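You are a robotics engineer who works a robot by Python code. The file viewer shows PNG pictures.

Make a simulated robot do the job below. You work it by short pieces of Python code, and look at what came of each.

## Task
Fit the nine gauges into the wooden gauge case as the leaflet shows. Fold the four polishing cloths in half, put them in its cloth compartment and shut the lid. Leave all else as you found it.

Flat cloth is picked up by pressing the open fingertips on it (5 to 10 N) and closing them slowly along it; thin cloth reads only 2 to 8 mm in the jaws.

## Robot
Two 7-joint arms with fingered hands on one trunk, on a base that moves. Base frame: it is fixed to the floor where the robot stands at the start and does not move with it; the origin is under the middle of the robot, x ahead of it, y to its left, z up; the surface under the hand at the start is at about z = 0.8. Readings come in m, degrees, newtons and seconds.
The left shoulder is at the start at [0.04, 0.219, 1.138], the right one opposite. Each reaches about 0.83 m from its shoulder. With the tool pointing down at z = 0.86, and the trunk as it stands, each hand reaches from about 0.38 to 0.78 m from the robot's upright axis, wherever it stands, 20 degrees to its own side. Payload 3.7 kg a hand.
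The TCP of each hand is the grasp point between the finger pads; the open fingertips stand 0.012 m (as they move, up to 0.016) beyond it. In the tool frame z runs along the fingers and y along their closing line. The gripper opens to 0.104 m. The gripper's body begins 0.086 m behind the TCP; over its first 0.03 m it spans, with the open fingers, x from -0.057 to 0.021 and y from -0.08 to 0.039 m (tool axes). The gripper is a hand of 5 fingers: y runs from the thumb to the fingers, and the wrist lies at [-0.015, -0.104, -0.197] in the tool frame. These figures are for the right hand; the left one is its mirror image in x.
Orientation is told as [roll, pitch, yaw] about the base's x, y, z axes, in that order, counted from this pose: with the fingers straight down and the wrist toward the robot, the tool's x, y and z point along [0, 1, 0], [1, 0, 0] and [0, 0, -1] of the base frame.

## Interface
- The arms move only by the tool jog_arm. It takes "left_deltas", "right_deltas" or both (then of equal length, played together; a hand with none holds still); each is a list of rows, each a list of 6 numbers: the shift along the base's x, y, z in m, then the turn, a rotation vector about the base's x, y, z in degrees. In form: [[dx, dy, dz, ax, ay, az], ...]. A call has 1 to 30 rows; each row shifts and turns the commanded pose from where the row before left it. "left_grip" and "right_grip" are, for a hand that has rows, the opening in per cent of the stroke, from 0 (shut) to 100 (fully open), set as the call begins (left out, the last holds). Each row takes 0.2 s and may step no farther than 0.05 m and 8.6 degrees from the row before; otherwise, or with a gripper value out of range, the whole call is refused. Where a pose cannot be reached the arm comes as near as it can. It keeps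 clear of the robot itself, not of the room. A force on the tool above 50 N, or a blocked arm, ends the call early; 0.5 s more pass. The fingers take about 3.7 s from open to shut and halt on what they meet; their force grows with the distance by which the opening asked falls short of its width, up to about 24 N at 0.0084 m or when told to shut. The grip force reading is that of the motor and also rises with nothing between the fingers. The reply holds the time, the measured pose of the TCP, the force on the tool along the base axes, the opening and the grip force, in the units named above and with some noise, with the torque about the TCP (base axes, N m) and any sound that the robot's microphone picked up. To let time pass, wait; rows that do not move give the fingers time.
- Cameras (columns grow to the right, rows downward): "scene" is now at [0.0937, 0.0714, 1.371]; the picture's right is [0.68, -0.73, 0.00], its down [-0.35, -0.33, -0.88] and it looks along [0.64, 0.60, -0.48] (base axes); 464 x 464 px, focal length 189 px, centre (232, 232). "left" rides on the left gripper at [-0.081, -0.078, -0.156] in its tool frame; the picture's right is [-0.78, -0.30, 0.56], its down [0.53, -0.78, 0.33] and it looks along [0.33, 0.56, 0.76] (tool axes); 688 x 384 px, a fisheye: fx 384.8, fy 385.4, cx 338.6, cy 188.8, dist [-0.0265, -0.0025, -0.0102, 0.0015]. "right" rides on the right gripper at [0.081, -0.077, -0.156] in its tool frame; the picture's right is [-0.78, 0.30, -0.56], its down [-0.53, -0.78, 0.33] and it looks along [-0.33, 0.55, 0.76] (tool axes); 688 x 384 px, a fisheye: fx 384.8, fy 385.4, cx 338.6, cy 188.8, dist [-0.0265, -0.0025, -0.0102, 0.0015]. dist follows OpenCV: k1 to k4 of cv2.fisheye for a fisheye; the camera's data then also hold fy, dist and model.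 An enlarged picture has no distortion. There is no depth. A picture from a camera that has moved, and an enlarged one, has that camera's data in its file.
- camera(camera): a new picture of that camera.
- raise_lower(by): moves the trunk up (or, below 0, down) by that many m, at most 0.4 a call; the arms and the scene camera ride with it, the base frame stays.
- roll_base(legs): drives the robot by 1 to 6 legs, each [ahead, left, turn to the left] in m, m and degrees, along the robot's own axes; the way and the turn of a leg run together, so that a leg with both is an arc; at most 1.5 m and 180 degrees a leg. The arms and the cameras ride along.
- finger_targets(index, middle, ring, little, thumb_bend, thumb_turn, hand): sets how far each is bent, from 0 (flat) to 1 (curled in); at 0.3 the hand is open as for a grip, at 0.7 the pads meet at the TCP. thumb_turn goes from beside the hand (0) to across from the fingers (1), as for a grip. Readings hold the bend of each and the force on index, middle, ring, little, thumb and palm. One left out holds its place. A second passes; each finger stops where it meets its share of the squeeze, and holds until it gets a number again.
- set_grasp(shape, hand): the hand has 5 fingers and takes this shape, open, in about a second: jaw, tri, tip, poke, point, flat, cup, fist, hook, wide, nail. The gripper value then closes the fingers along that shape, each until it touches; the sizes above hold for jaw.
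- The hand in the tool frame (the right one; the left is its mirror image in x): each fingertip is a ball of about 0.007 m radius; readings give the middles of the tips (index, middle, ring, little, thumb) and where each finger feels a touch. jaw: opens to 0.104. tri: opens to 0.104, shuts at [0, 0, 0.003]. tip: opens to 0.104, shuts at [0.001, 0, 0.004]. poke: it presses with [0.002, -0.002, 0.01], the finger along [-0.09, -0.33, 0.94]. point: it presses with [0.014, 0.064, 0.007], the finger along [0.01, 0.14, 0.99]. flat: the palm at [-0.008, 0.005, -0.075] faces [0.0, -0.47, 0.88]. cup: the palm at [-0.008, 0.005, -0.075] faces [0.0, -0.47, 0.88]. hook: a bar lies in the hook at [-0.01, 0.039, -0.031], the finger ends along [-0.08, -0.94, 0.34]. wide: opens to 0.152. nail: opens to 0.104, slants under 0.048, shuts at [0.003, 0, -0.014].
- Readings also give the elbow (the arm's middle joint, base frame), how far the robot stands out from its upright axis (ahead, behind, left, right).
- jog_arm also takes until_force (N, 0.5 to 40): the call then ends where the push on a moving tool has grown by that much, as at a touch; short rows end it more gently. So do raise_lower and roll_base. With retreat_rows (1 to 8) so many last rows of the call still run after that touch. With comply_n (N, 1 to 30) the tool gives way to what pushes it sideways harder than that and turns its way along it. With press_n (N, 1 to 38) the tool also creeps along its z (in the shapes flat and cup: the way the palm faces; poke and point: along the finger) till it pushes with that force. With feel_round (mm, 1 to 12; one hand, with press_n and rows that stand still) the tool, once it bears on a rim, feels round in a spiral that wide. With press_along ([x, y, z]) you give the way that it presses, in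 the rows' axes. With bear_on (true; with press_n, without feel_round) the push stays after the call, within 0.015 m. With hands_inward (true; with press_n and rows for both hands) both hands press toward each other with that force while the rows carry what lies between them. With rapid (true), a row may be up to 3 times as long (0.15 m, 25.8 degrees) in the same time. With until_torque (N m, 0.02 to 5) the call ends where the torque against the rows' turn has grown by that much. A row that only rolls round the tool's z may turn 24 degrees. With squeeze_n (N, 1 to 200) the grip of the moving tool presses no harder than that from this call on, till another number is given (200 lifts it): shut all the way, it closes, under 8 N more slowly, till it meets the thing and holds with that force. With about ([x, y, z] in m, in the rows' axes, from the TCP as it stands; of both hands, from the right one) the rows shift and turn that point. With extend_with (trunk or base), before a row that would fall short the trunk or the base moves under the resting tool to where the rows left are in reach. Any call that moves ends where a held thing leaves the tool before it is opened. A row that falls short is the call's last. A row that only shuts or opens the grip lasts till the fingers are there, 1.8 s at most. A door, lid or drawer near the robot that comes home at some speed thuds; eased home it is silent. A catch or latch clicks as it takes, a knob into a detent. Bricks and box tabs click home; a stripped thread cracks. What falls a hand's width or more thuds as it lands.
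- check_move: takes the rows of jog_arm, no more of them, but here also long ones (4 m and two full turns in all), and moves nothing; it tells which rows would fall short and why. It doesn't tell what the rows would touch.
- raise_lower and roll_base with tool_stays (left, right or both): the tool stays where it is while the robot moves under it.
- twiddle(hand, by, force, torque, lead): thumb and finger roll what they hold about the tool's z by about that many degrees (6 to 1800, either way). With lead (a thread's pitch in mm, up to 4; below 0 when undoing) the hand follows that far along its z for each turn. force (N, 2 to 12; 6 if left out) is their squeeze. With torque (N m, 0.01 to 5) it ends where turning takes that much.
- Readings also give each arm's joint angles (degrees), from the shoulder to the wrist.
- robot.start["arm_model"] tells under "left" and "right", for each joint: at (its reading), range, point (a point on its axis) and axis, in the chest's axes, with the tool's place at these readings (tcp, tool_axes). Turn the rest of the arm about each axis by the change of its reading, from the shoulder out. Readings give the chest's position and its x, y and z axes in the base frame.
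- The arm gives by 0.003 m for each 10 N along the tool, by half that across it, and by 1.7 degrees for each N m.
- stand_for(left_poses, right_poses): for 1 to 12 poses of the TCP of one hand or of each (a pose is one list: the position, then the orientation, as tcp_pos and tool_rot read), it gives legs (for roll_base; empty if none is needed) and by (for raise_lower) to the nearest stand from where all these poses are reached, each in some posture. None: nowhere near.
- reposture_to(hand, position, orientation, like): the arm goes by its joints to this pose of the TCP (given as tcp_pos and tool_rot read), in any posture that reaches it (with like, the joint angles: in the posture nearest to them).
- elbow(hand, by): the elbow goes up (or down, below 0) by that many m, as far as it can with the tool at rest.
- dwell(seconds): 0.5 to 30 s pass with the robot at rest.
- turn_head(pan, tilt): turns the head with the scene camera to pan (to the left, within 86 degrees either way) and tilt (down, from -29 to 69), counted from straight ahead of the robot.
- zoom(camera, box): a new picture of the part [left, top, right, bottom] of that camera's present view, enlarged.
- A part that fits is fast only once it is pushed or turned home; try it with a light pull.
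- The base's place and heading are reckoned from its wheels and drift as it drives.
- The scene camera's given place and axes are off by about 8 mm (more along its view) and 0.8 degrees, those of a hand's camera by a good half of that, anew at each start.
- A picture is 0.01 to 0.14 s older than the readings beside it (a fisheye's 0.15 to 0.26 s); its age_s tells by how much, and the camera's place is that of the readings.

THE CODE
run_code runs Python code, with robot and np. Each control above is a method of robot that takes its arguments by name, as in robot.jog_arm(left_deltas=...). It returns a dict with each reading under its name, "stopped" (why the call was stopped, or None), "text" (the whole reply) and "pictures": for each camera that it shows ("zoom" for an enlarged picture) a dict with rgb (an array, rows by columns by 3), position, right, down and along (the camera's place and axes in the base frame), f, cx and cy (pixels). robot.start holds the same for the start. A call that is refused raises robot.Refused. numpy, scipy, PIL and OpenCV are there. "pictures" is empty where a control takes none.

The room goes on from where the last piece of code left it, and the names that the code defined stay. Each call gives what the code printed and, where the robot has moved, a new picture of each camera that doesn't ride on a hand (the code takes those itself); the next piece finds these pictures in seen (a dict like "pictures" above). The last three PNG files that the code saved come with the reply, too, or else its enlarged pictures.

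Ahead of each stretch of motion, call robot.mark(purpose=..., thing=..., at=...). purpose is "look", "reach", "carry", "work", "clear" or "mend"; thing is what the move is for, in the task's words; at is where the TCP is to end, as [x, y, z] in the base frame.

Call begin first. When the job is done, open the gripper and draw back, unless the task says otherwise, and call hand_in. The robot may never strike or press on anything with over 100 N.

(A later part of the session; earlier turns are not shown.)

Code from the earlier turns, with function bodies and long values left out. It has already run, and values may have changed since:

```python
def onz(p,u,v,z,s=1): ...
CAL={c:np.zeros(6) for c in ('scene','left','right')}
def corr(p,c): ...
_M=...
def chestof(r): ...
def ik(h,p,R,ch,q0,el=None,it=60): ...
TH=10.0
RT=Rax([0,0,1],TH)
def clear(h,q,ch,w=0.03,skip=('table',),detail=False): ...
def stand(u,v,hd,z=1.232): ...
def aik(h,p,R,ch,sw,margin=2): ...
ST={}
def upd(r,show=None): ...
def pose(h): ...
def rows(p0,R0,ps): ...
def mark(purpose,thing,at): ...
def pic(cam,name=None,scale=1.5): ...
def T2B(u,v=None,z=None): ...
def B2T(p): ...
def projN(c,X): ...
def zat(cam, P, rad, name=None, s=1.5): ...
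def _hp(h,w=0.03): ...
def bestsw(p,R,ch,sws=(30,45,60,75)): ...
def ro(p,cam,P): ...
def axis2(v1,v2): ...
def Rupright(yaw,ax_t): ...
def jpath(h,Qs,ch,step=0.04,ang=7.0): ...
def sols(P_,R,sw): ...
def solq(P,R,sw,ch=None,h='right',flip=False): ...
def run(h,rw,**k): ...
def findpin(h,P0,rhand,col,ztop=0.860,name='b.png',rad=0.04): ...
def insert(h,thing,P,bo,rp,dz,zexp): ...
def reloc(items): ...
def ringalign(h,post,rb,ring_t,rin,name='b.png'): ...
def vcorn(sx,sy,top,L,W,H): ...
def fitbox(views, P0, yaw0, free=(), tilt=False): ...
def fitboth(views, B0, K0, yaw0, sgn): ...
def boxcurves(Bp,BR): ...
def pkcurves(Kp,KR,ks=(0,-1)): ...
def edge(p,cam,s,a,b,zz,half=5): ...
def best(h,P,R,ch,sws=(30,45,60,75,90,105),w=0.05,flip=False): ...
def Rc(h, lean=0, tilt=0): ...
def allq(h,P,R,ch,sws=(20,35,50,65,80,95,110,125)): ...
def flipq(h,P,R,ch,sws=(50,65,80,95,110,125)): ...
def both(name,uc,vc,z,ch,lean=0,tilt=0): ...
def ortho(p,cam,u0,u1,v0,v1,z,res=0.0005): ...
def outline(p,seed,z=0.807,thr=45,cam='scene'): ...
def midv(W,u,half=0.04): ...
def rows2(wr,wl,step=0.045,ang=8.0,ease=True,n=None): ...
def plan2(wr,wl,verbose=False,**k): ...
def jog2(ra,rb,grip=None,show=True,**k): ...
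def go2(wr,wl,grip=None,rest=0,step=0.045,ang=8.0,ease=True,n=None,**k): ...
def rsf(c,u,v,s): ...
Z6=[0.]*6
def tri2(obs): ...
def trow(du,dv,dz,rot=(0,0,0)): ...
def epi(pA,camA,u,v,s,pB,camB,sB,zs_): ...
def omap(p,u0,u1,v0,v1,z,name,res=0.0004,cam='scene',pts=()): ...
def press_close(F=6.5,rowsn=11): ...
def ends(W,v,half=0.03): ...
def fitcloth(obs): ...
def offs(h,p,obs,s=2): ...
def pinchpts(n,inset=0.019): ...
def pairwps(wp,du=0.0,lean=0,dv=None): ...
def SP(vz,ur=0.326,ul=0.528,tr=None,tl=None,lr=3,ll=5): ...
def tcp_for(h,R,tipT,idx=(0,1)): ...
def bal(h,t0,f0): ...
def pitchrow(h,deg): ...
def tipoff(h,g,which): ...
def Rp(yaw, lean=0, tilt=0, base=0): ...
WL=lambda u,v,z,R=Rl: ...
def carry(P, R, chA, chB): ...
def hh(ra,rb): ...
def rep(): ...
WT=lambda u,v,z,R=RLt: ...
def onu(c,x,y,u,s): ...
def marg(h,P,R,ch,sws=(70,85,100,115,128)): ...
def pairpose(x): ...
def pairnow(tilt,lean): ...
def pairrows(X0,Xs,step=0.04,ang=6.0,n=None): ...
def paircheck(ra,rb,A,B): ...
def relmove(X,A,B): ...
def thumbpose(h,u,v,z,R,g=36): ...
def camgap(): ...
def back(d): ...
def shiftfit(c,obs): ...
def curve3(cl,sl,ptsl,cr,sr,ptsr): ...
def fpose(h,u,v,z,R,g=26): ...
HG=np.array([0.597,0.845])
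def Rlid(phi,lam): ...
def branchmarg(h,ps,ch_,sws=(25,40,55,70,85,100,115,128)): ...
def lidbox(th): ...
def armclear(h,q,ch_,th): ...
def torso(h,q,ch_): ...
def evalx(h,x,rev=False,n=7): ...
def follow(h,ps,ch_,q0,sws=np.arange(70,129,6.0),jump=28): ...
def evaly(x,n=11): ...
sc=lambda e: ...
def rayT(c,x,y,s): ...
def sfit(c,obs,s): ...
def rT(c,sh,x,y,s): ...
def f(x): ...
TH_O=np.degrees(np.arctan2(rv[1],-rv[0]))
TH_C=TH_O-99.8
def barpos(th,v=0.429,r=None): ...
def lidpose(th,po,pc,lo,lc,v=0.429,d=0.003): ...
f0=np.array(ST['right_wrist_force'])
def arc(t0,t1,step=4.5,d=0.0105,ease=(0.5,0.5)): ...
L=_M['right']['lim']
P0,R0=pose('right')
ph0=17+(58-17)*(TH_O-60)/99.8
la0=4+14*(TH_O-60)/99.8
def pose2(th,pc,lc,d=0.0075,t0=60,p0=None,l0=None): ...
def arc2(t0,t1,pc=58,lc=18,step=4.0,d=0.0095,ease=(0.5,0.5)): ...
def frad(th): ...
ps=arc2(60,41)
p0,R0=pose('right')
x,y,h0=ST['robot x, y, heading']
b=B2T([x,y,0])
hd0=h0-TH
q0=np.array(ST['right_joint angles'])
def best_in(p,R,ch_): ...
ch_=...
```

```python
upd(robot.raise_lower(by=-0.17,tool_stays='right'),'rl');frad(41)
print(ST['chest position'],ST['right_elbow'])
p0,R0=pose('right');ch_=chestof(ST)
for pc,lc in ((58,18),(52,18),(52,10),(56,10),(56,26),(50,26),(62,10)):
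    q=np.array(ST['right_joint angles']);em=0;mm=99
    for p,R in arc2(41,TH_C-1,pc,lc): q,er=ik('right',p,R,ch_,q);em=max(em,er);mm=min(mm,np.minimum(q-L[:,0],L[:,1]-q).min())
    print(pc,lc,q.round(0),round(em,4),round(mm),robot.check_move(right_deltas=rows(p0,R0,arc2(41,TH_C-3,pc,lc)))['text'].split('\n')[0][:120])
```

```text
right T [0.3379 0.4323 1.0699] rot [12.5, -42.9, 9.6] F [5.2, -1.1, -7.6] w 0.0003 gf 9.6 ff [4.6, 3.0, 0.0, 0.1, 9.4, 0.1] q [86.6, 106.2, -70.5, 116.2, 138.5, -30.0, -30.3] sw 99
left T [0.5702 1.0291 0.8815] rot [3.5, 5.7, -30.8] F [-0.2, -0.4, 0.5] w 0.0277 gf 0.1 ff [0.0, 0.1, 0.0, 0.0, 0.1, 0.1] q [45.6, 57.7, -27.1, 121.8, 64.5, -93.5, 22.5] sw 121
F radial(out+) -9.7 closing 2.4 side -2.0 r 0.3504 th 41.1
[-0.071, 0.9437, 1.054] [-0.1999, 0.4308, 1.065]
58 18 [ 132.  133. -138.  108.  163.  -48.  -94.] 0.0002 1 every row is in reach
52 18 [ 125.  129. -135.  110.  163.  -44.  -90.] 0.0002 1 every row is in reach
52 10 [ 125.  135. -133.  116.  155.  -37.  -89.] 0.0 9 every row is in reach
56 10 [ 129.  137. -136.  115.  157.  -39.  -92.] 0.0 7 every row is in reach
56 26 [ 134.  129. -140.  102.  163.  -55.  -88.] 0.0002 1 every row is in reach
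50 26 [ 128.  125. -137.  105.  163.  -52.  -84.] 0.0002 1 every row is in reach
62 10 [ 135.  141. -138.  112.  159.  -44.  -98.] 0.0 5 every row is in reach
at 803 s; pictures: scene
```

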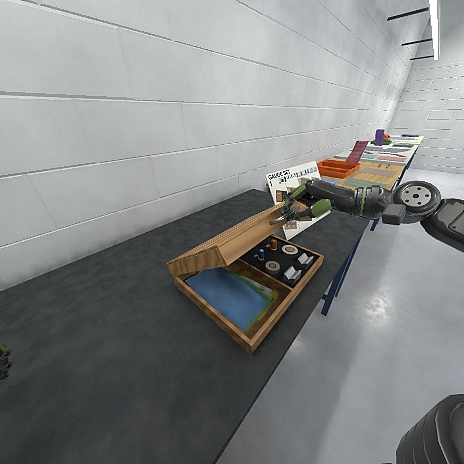

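```python
def pose3(th,d=0.0075,r=0.3503):
    s=min((41-th)/(41-TH_C),1.0);R=Rlid(43+(58-43)*s,12.8+(11-12.8)*s);return barpos(th,0.432,r)+R[:,2]*d,R
w=np.array([0.5,1,1,1,1,1,1,0.9,0.7,0.5,0.3]);ths=41+(8.5-41)*np.cumsum(w)/w.sum()
ps=[pose3(t,r=0.3503-0.004*min(1,(i+1)/4)) for i,t in enumerate(ths)]
p0,R0=pose('right');rw=rows(p0,R0,ps);print(robot.check_move(right_deltas=rw)['text'].split('\n')[0])
upd(robot.jog_arm(right_deltas=rw),'r');frad(8.5)
print(np.array(ST['right_fingertips'])[[0,1,4]],ST.get('right_touch'))
zat('right',barpos(8.5),0.1,'a.png',1.5);zat('scene',T2B(0.38,0.52,0.86),0.25,'b.png',2);
```

```text
every row is in reach
right T [0.2589 0.4336 0.8924] rot [11.3, -56.4, 9.4] F [0.6, -3.1, -2.2] w 0.001 gf 10.0 ff [3.7, 0.1, 0.0, 0.1, 7.7, 0.0] q [133.8, 138.2, -131.1, 116.3, 146.9, -41.2, -78.3] sw 112
>> None ["right joints allow a turn about the tool's z of: [80.0, -150.0]"]
F radial(out+) -1.3 closing 2.6 side -3.2 r 0.3480 th 8.5
[[ 0.0094  0.0074  0.0038]
 [-0.0089  0.0041  0.0023]
 [ 0.0005 -0.0046  0.0018]] [[0.0102, 0.0063, -0.0037], None, None, None, [-0.0009, -0.0018, -0.0042]]
at 806 s; pictures: scene, a.png, b.png
```

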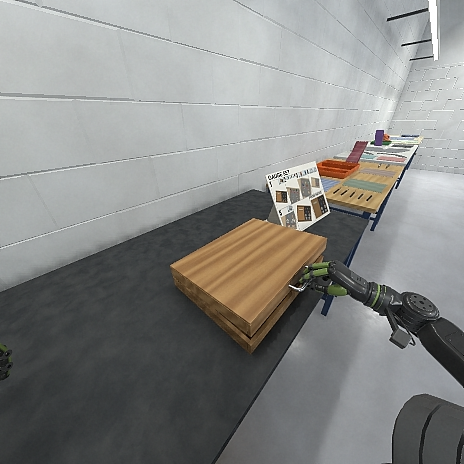

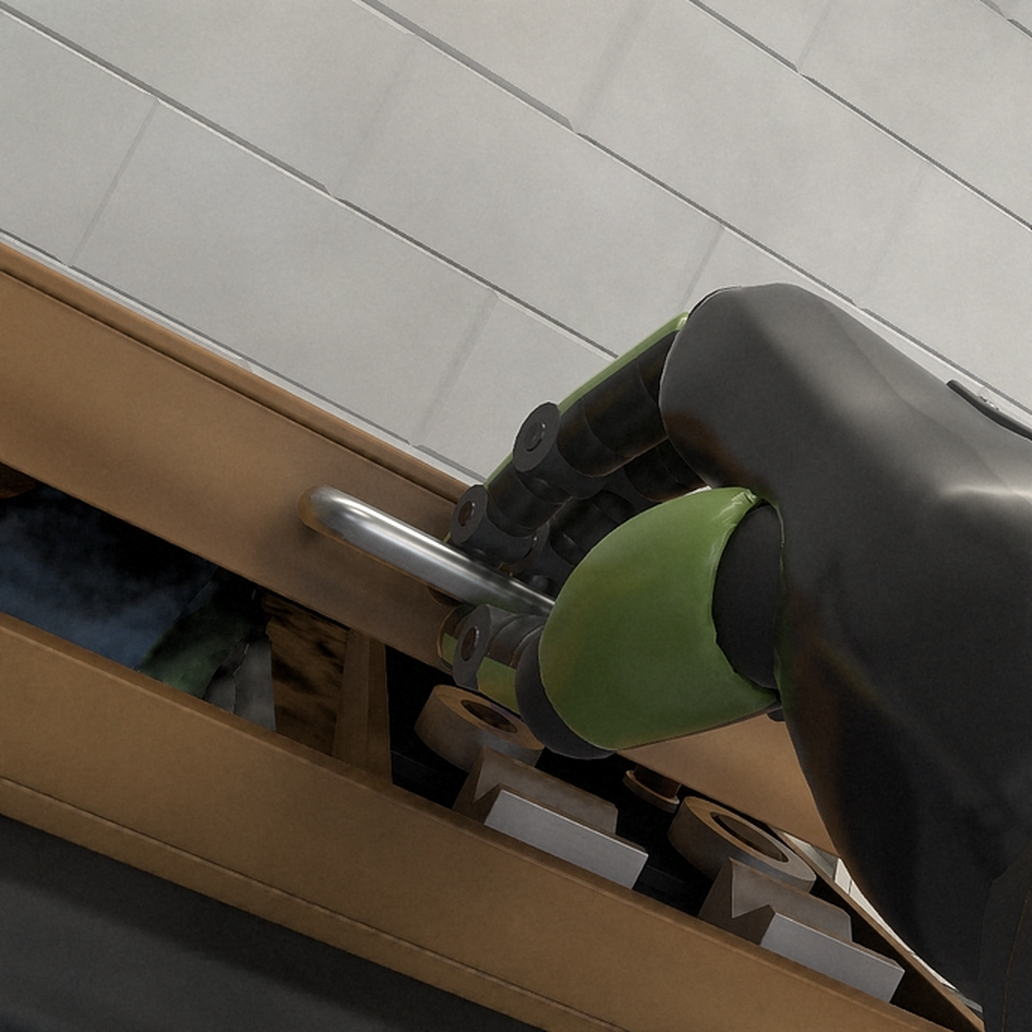

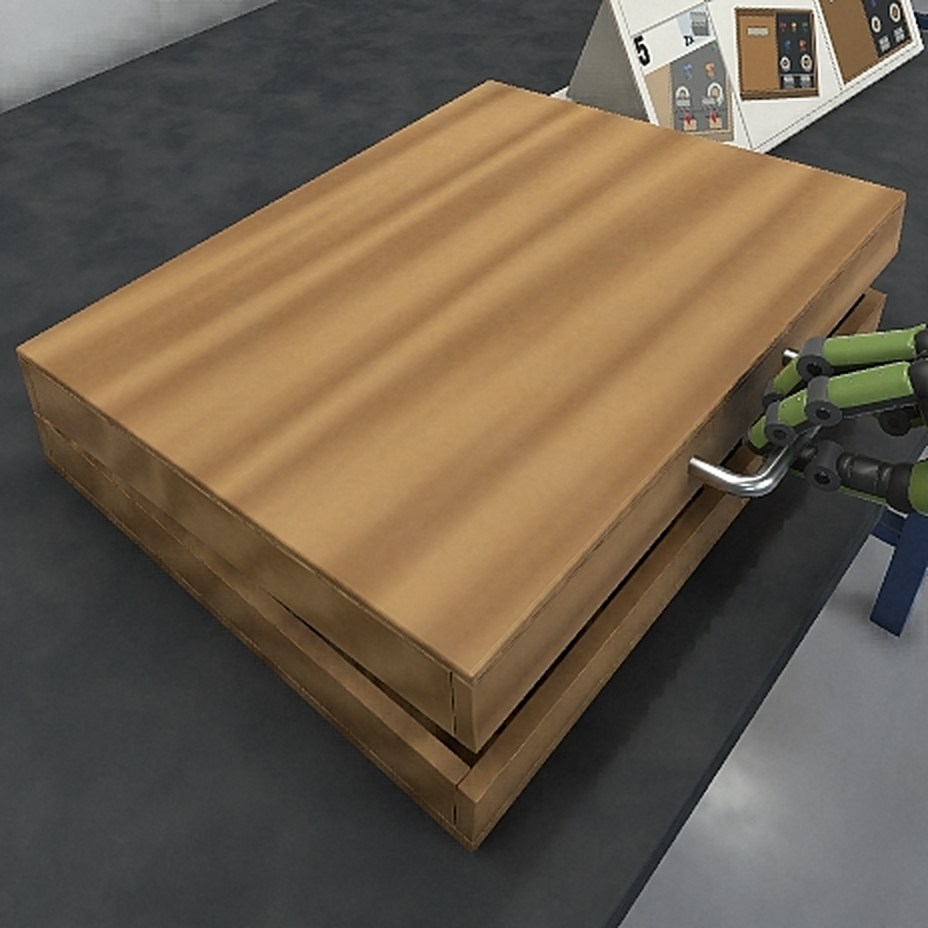

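```python
rw=[trow(-0.00045,0.0003,-0.004)]*4+[trow(-0.0002,0.0001,-0.0025)]*7
print(robot.check_move(right_deltas=rw)['text'].split('\n')[0])
r=upd(robot.jog_arm(right_deltas=rw,until_force=4.5),'r');frad(4.3)
print([l for l in r['text'].split('\n') if 'sound' in l.lower() or 'heard' in l.lower()])
zat('right',barpos(4.3),0.1,'a.png',1.5);zat('scene',T2B(0.38,0.52,0.86),0.25,'b.png',2);
```

```text
every row is in reach
right T [0.2559 0.4351 0.8587] rot [11.4, -56.4, 9.3] F [2.2, -3.5, -3.1] w 0.001 gf 10.2 ff [3.8, 0.0, 0.0, 0.0, 7.7, 0.1] q [136.4, 141.4, -135.6, 113.2, 145.8, -43.9, -82.8] sw 114
>> None ["right joints allow a turn about the tool's z of: [80.0, -150.0]"]
F radial(out+) -2.7 closing 3.5 side -3.8 r 0.3477 th 2.9
[]
at 808 s; pictures: scene, a.png, b.png
```

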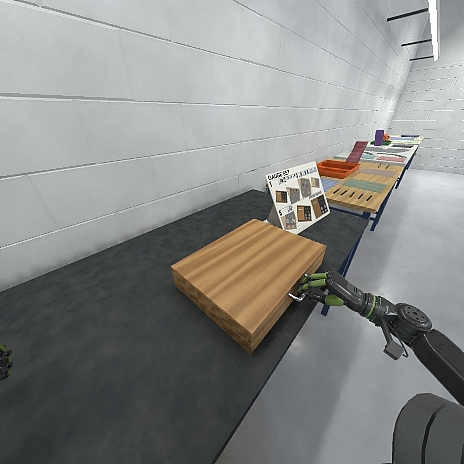

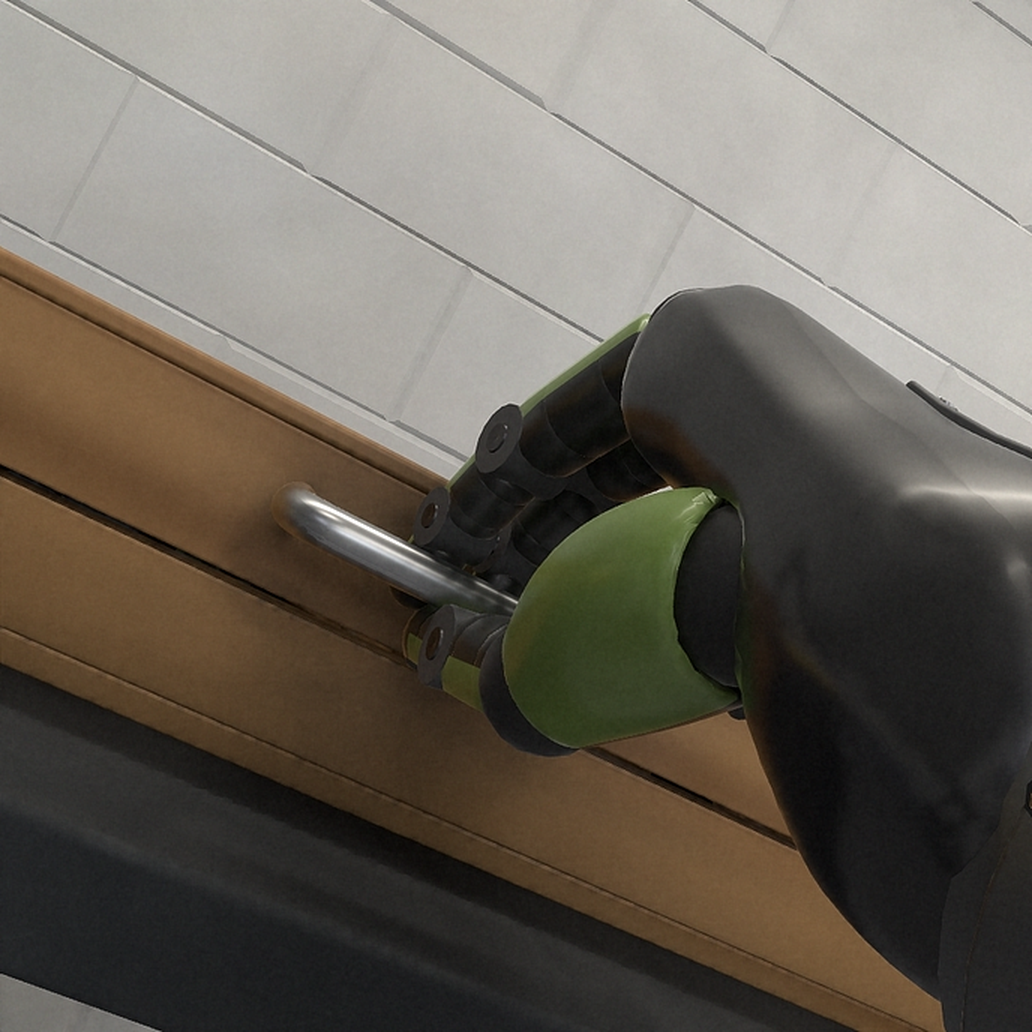

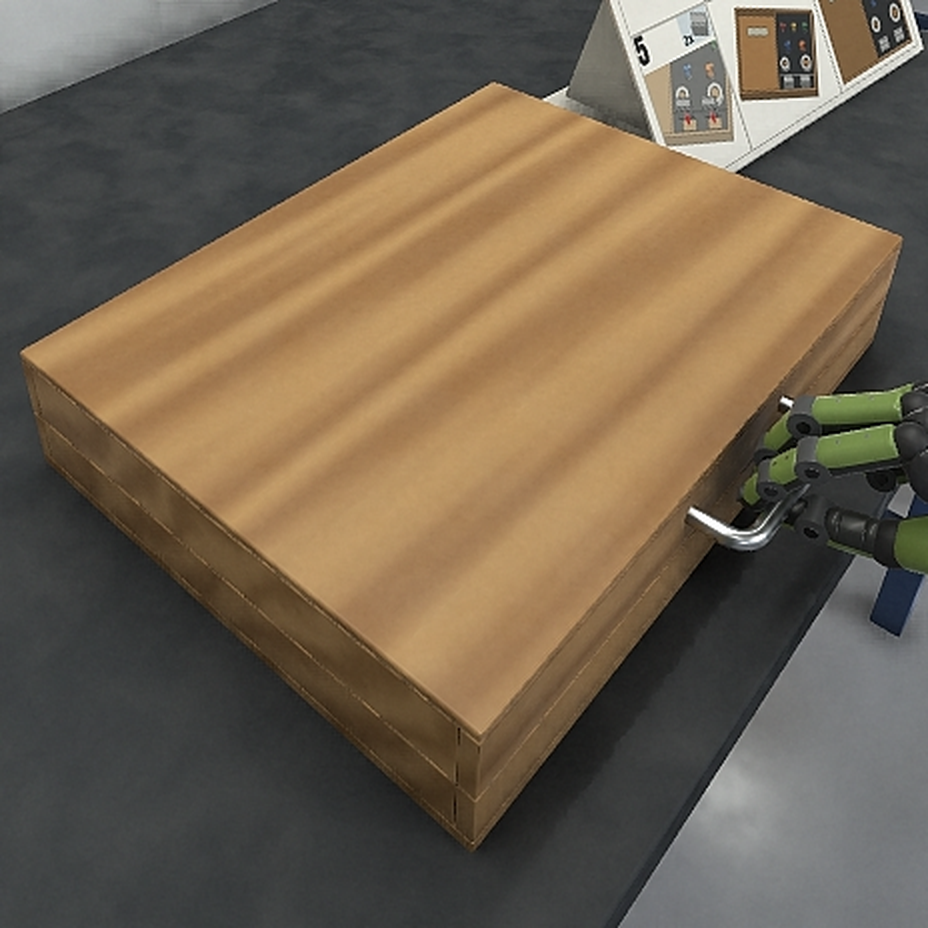

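```python
rw=[trow(0,0.0001,-0.0015)]*8
print(robot.check_move(right_deltas=rw)['text'].split('\n')[0])
r=upd(robot.jog_arm(right_deltas=rw,until_force=5),'r');frad(2.5)
zat('right',barpos(2.5),0.1,'a.png',1.5);zat('scene',T2B(0.29,0.62,0.85),0.07,'b.png',2);
```

```text
every row is in reach
right T [0.256  0.4369 0.8577] rot [11.3, -56.3, 9.5] F [3.7, 0.4, -4.4] w 0.0 gf 9.7 ff [4.8, 0.1, 0.0, 0.1, 7.9, 0.1] q [136.3, 141.6, -135.7, 113.3, 145.6, -44.1, -82.8] sw 113
>> stopped in row 5 (right hand): the force on the tool changed by as much as was asked; the commanded pose now lies on the row's line, as far along as the tool got ["right joints allow a turn about the tool's z of: [80.0, -150.0]", "stopped in row 5 (right hand): the force on the tool changed by as much as was asked; the commanded pose now lies on the row's line, as far along as the tool got"]
F radial(out+) -4.7 closing 4.8 side -0.2 r 0.3475 th 2.8
at 810 s; pictures: scene, a.png, b.png
```

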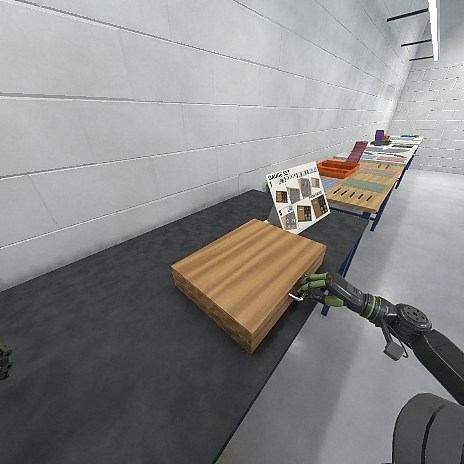

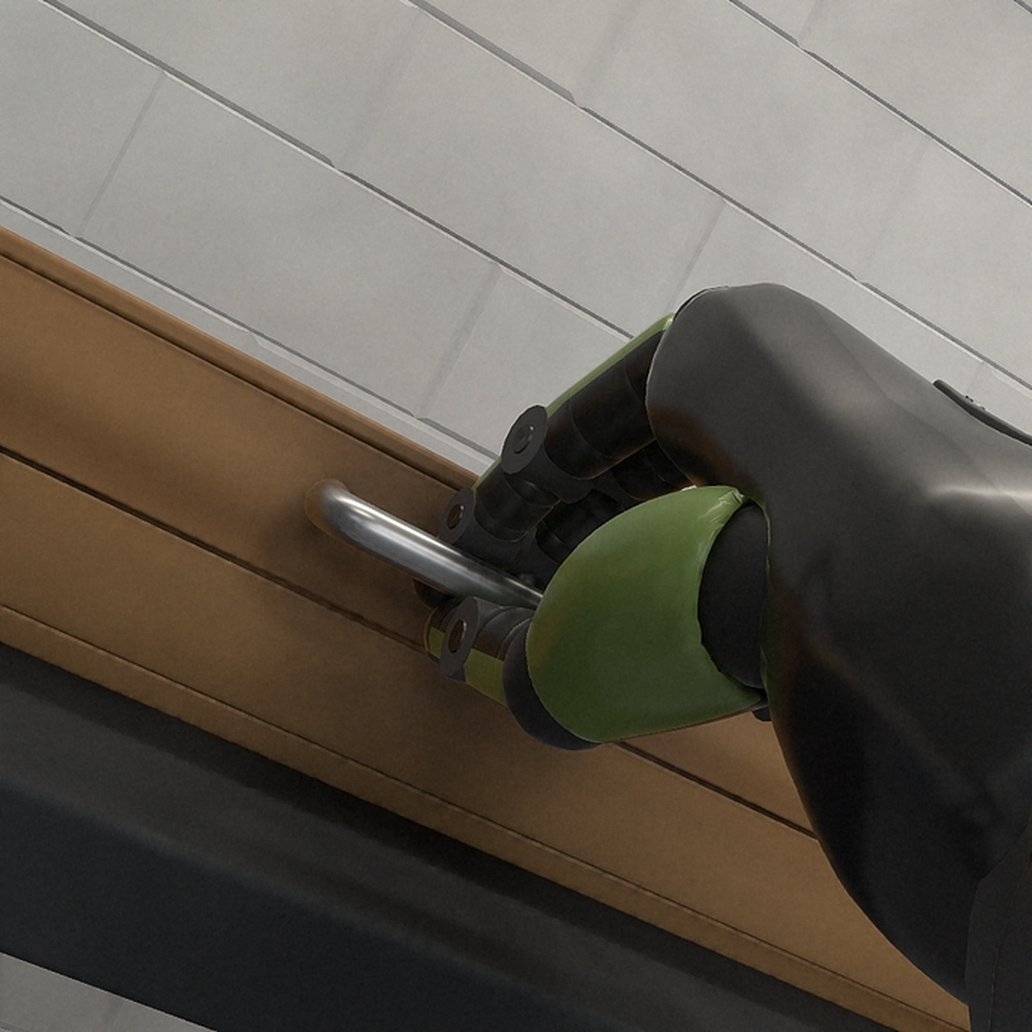

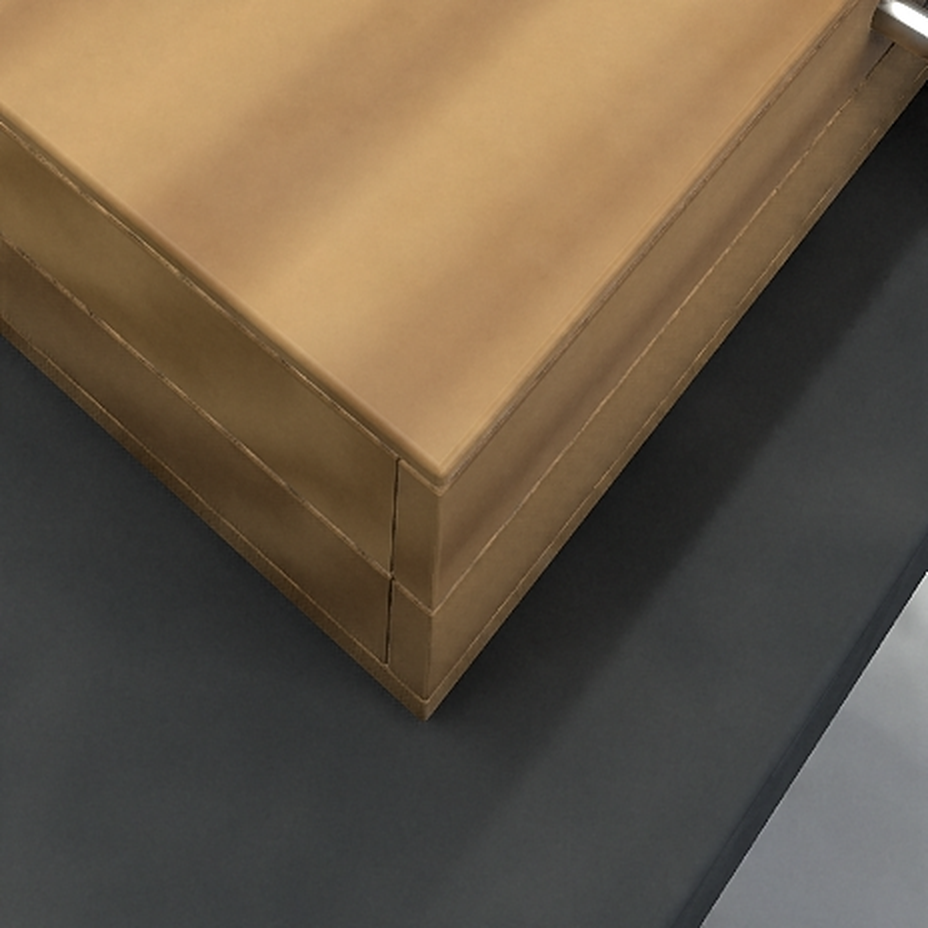

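```python
P,R=pose('right');zt=R[:,2]
def zr(d): return [float(x) for x in -zt*d]+[0,0,0]
rw=[zr(0.0005),zr(0.001),zr(0.0015),zr(0.002),zr(0.005),zr(0.012)]+[trow(-0.012,-0.003,0.012),trow(-0.008,-0.003,0.02),trow(-0.003,-0.002,0.026),trow(0,0,0.024),trow(0,0,0.012)]
print(robot.check_move(right_deltas=rw)['text'].split('\n')[0])
p=P.copy();ps=[]
for r_ in rw: p=p+r_[:3];ps.append((p.copy(),R))
q=np.array(ST['right_joint angles']);ch_=chestof(ST)
for a,b in ps: q,er=ik('right',a,b,ch_,q);print(B2T(a).round(3),q.round(0),round(er,4))
```

```text
every row is in reach
[0.256 0.437 0.858] [ 136.  142. -136.  114.  145.  -44.  -83.] 0.0
[0.255 0.437 0.859] [ 136.  142. -135.  114.  145.  -44.  -83.] 0.0
[0.254 0.436 0.859] [ 136.  142. -135.  114.  146.  -44.  -83.] 0.0
[0.252 0.436 0.86 ] [ 136.  142. -135.  114.  146.  -44.  -82.] 0.0
[0.248 0.435 0.863] [ 135.  142. -134.  114.  146.  -45.  -82.] 0.0
[0.238 0.433 0.87 ] [ 133.  142. -131.  114.  147.  -46.  -81.] 0.0
[0.226 0.43  0.882] [ 131.  143. -128.  115.  148.  -48.  -80.] 0.0
[0.218 0.427 0.902] [ 129.  142. -124.  116.  149.  -48.  -77.] 0.0
[0.215 0.425 0.928] [ 127.  140. -119.  117.  150.  -47.  -74.] 0.0
[0.215 0.425 0.952] [ 125.  139. -115.  119.  150.  -46.  -70.] 0.0
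[0.215 0.425 0.964] [ 125.  138. -113.  120.  151.  -46.  -68.] 0.0
at 810 s; pictures: scene
```

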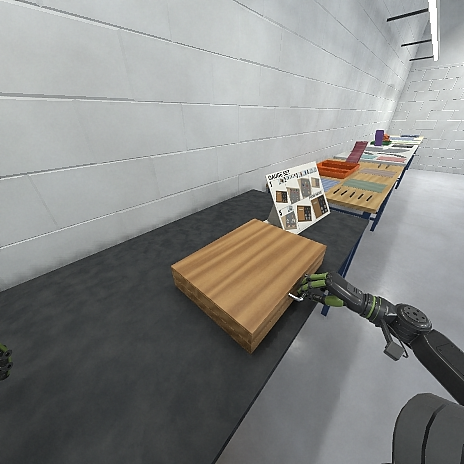

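```python
mark('clear','lid of the gauge case',T2B(0.215,0.425,1.06))
r=upd(robot.jog_arm(right_deltas=rw[:6],right_grip=25),'r')
if not r.get('stopped') and np.linalg.norm(np.array(ST['right_wrist_force'])-f0)<3:
    upd(robot.jog_arm(right_deltas=rw[6:],left_deltas=[Z6]*5,right_grip=100,left_grip=100),'rl')
    upd(robot.raise_lower(by=0.1),'rl')
pa=zat('scene',T2B(0.42,0.45,0.86),0.3,'a.png',2);pic('right','b.png',2);zat('scene',T2B(0.29,0.62,0.85),0.09,'c.png',2);
```

```text
right T [0.2369 0.4332 0.8691] rot [11.2, -56.3, 9.7] F [0.5, 0.0, -0.1] w 0.0261 gf 0.1 ff [0.0, 0.0, 0.1, 0.1, 0.1, 0.1] q [133.7, 142.4, -131.2, 113.7, 146.6, -46.8, -81.5] sw 113
>> None ["right joints allow a turn about the tool's z of: [90.0, -150.0]"]
right T [0.2176 0.4244 0.9588] rot [11.3, -56.3, 9.6] F [0.2, -0.3, -0.1] w 0.0964 gf 0.0 ff [0.0, 0.1, 0.0, 0.0, 0.0, 0.0] q [126.2, 138.1, -114.1, 118.7, 149.5, -46.3, -68.4] sw 113
left T [0.5712 1.031  0.8807] rot [3.4, 5.6, -30.8] F [-0.7, -0.4, 0.6] w 0.1016 gf 0.0 ff [0.1, 0.1, 0.1, 0.0, 0.0, 0.0] q [45.3, 57.8, -27.1, 121.2, 64.3, -92.9, 22.0] sw 121
>> None ["left joints allow a turn about the tool's z of: [190.0, -150.0]", "right joints allow a turn about the tool's z of: [70.0, -160.0]"]
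right T [0.2177 0.4235 1.0586] rot [11.3, -56.3, 9.6] F [0.0, 0.2, -0.1] w 0.0964 gf 0.1 ff [0.0, 0.0, 0.0, 0.0, 0.0, 0.0] q [125.4, 137.9, -114.1, 118.5, 150.5, -46.1, -69.4] sw 112
left T [0.5713 1.0315 0.9802] rot [3.5, 5.6, -30.8] F [-0.7, -0.4, 0.3] w 0.1016 gf 0.1 ff [0.0, 0.0, 0.0, 0.1, 0.0, 0.0] q [44.9, 57.6, -26.9, 121.2, 64.1, -93.0, 21.9] sw 121
at 822 s; pictures: scene, a.png, b.png, c.png
```

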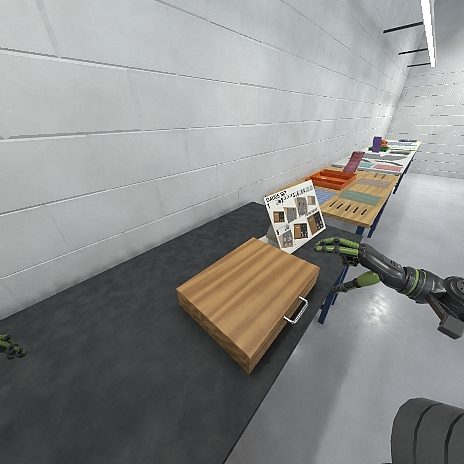

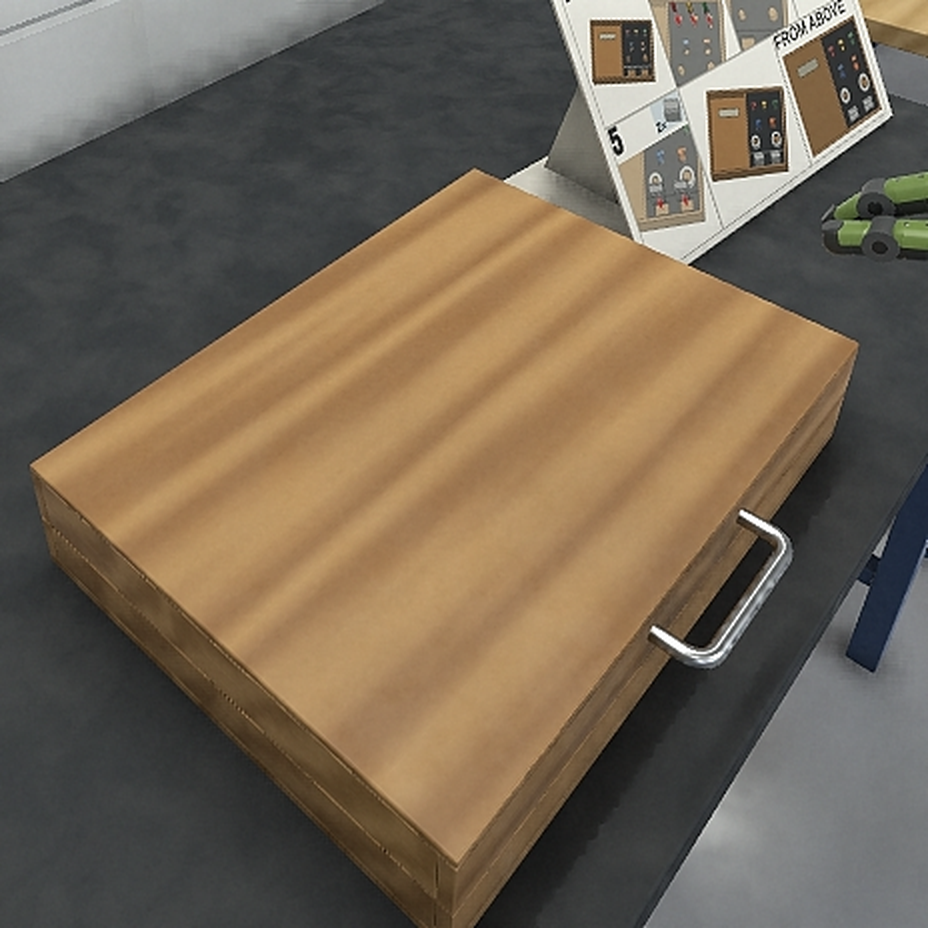

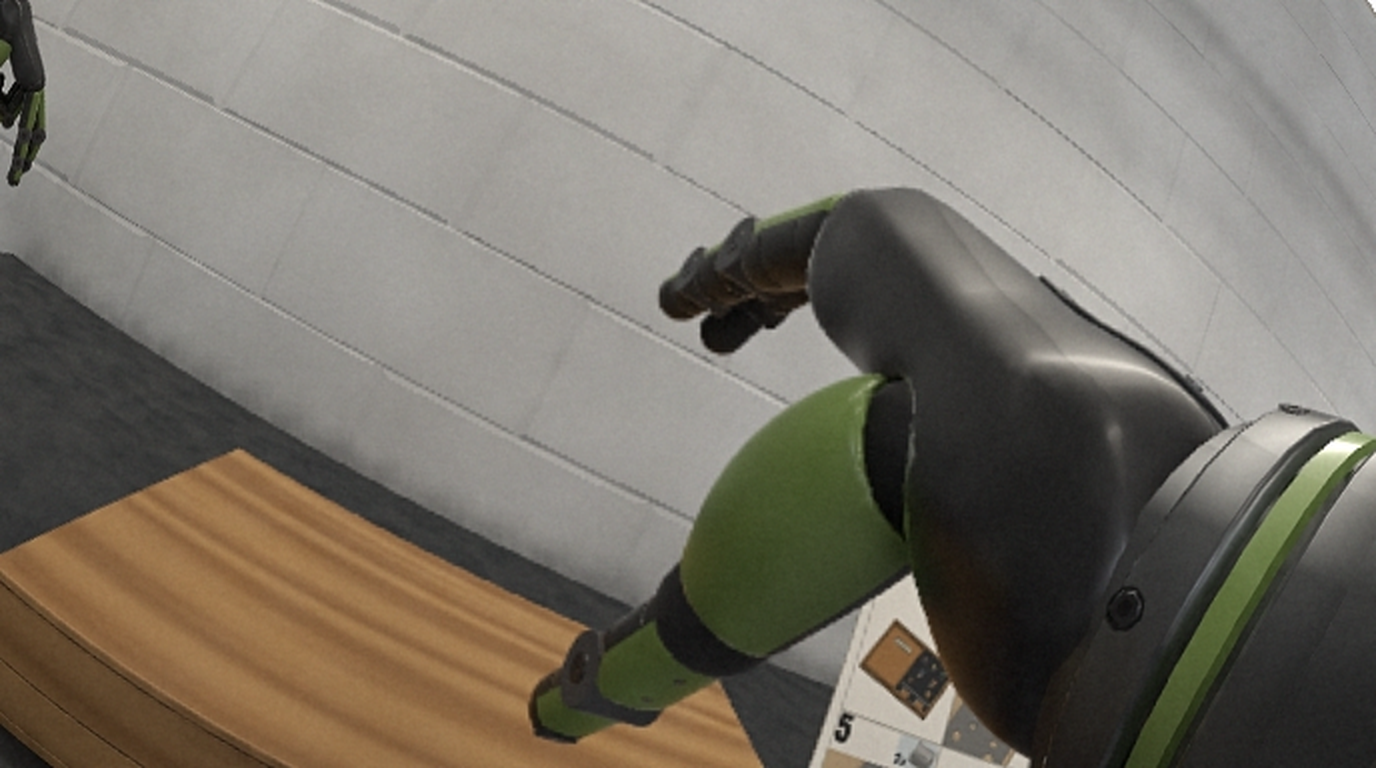

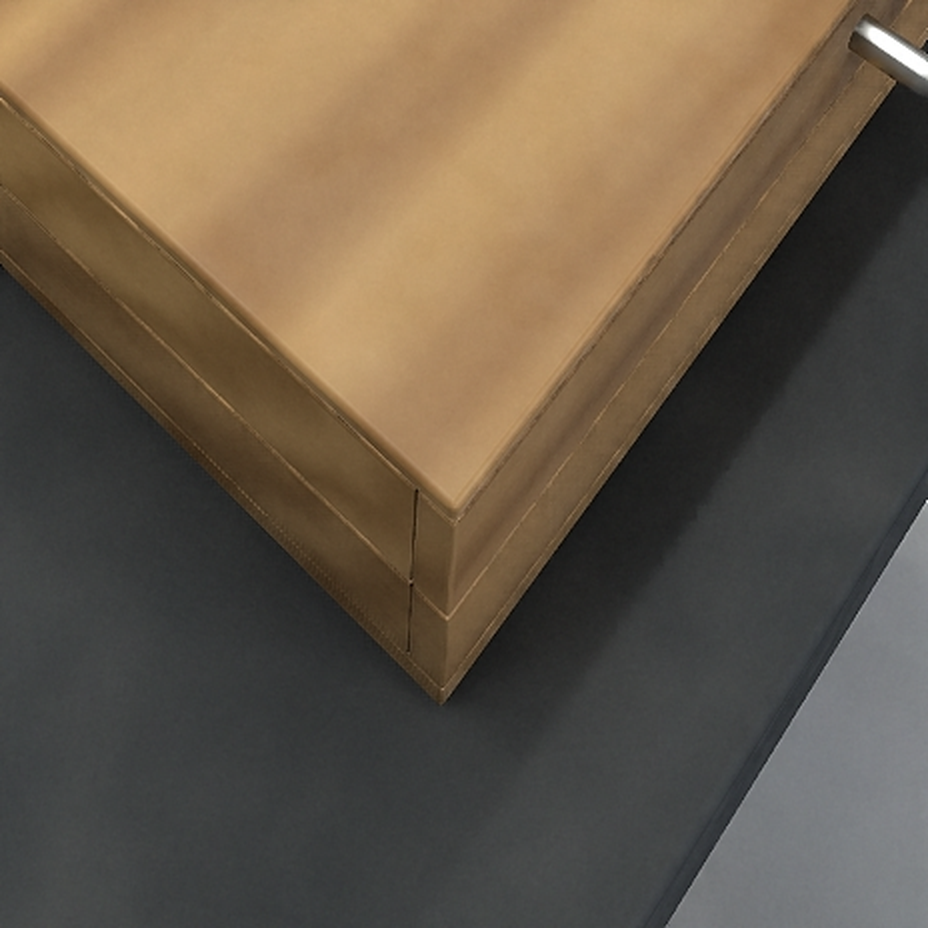

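```python
c=corr(pa,CAL['scene'])
for n,(x,y) in dict(FL=(457,865),BL=(30,466),BR=(475,169),FR=(858,343)).items(): print(n,B2T(onz(c,x,y,0.887,2)).round(3))
print('was u 0.275-0.597, v 0.213-0.648')
```

```text
FL [0.28  0.643 0.887]
BL [0.598 0.641 0.887]
BR [0.594 0.211 0.887]
FR [0.277 0.213 0.887]
was u 0.275-0.597, v 0.213-0.648
at 822 s; pictures: none, as the robot has not moved
```

Request:
hand_in()

```text
Handed in.
```

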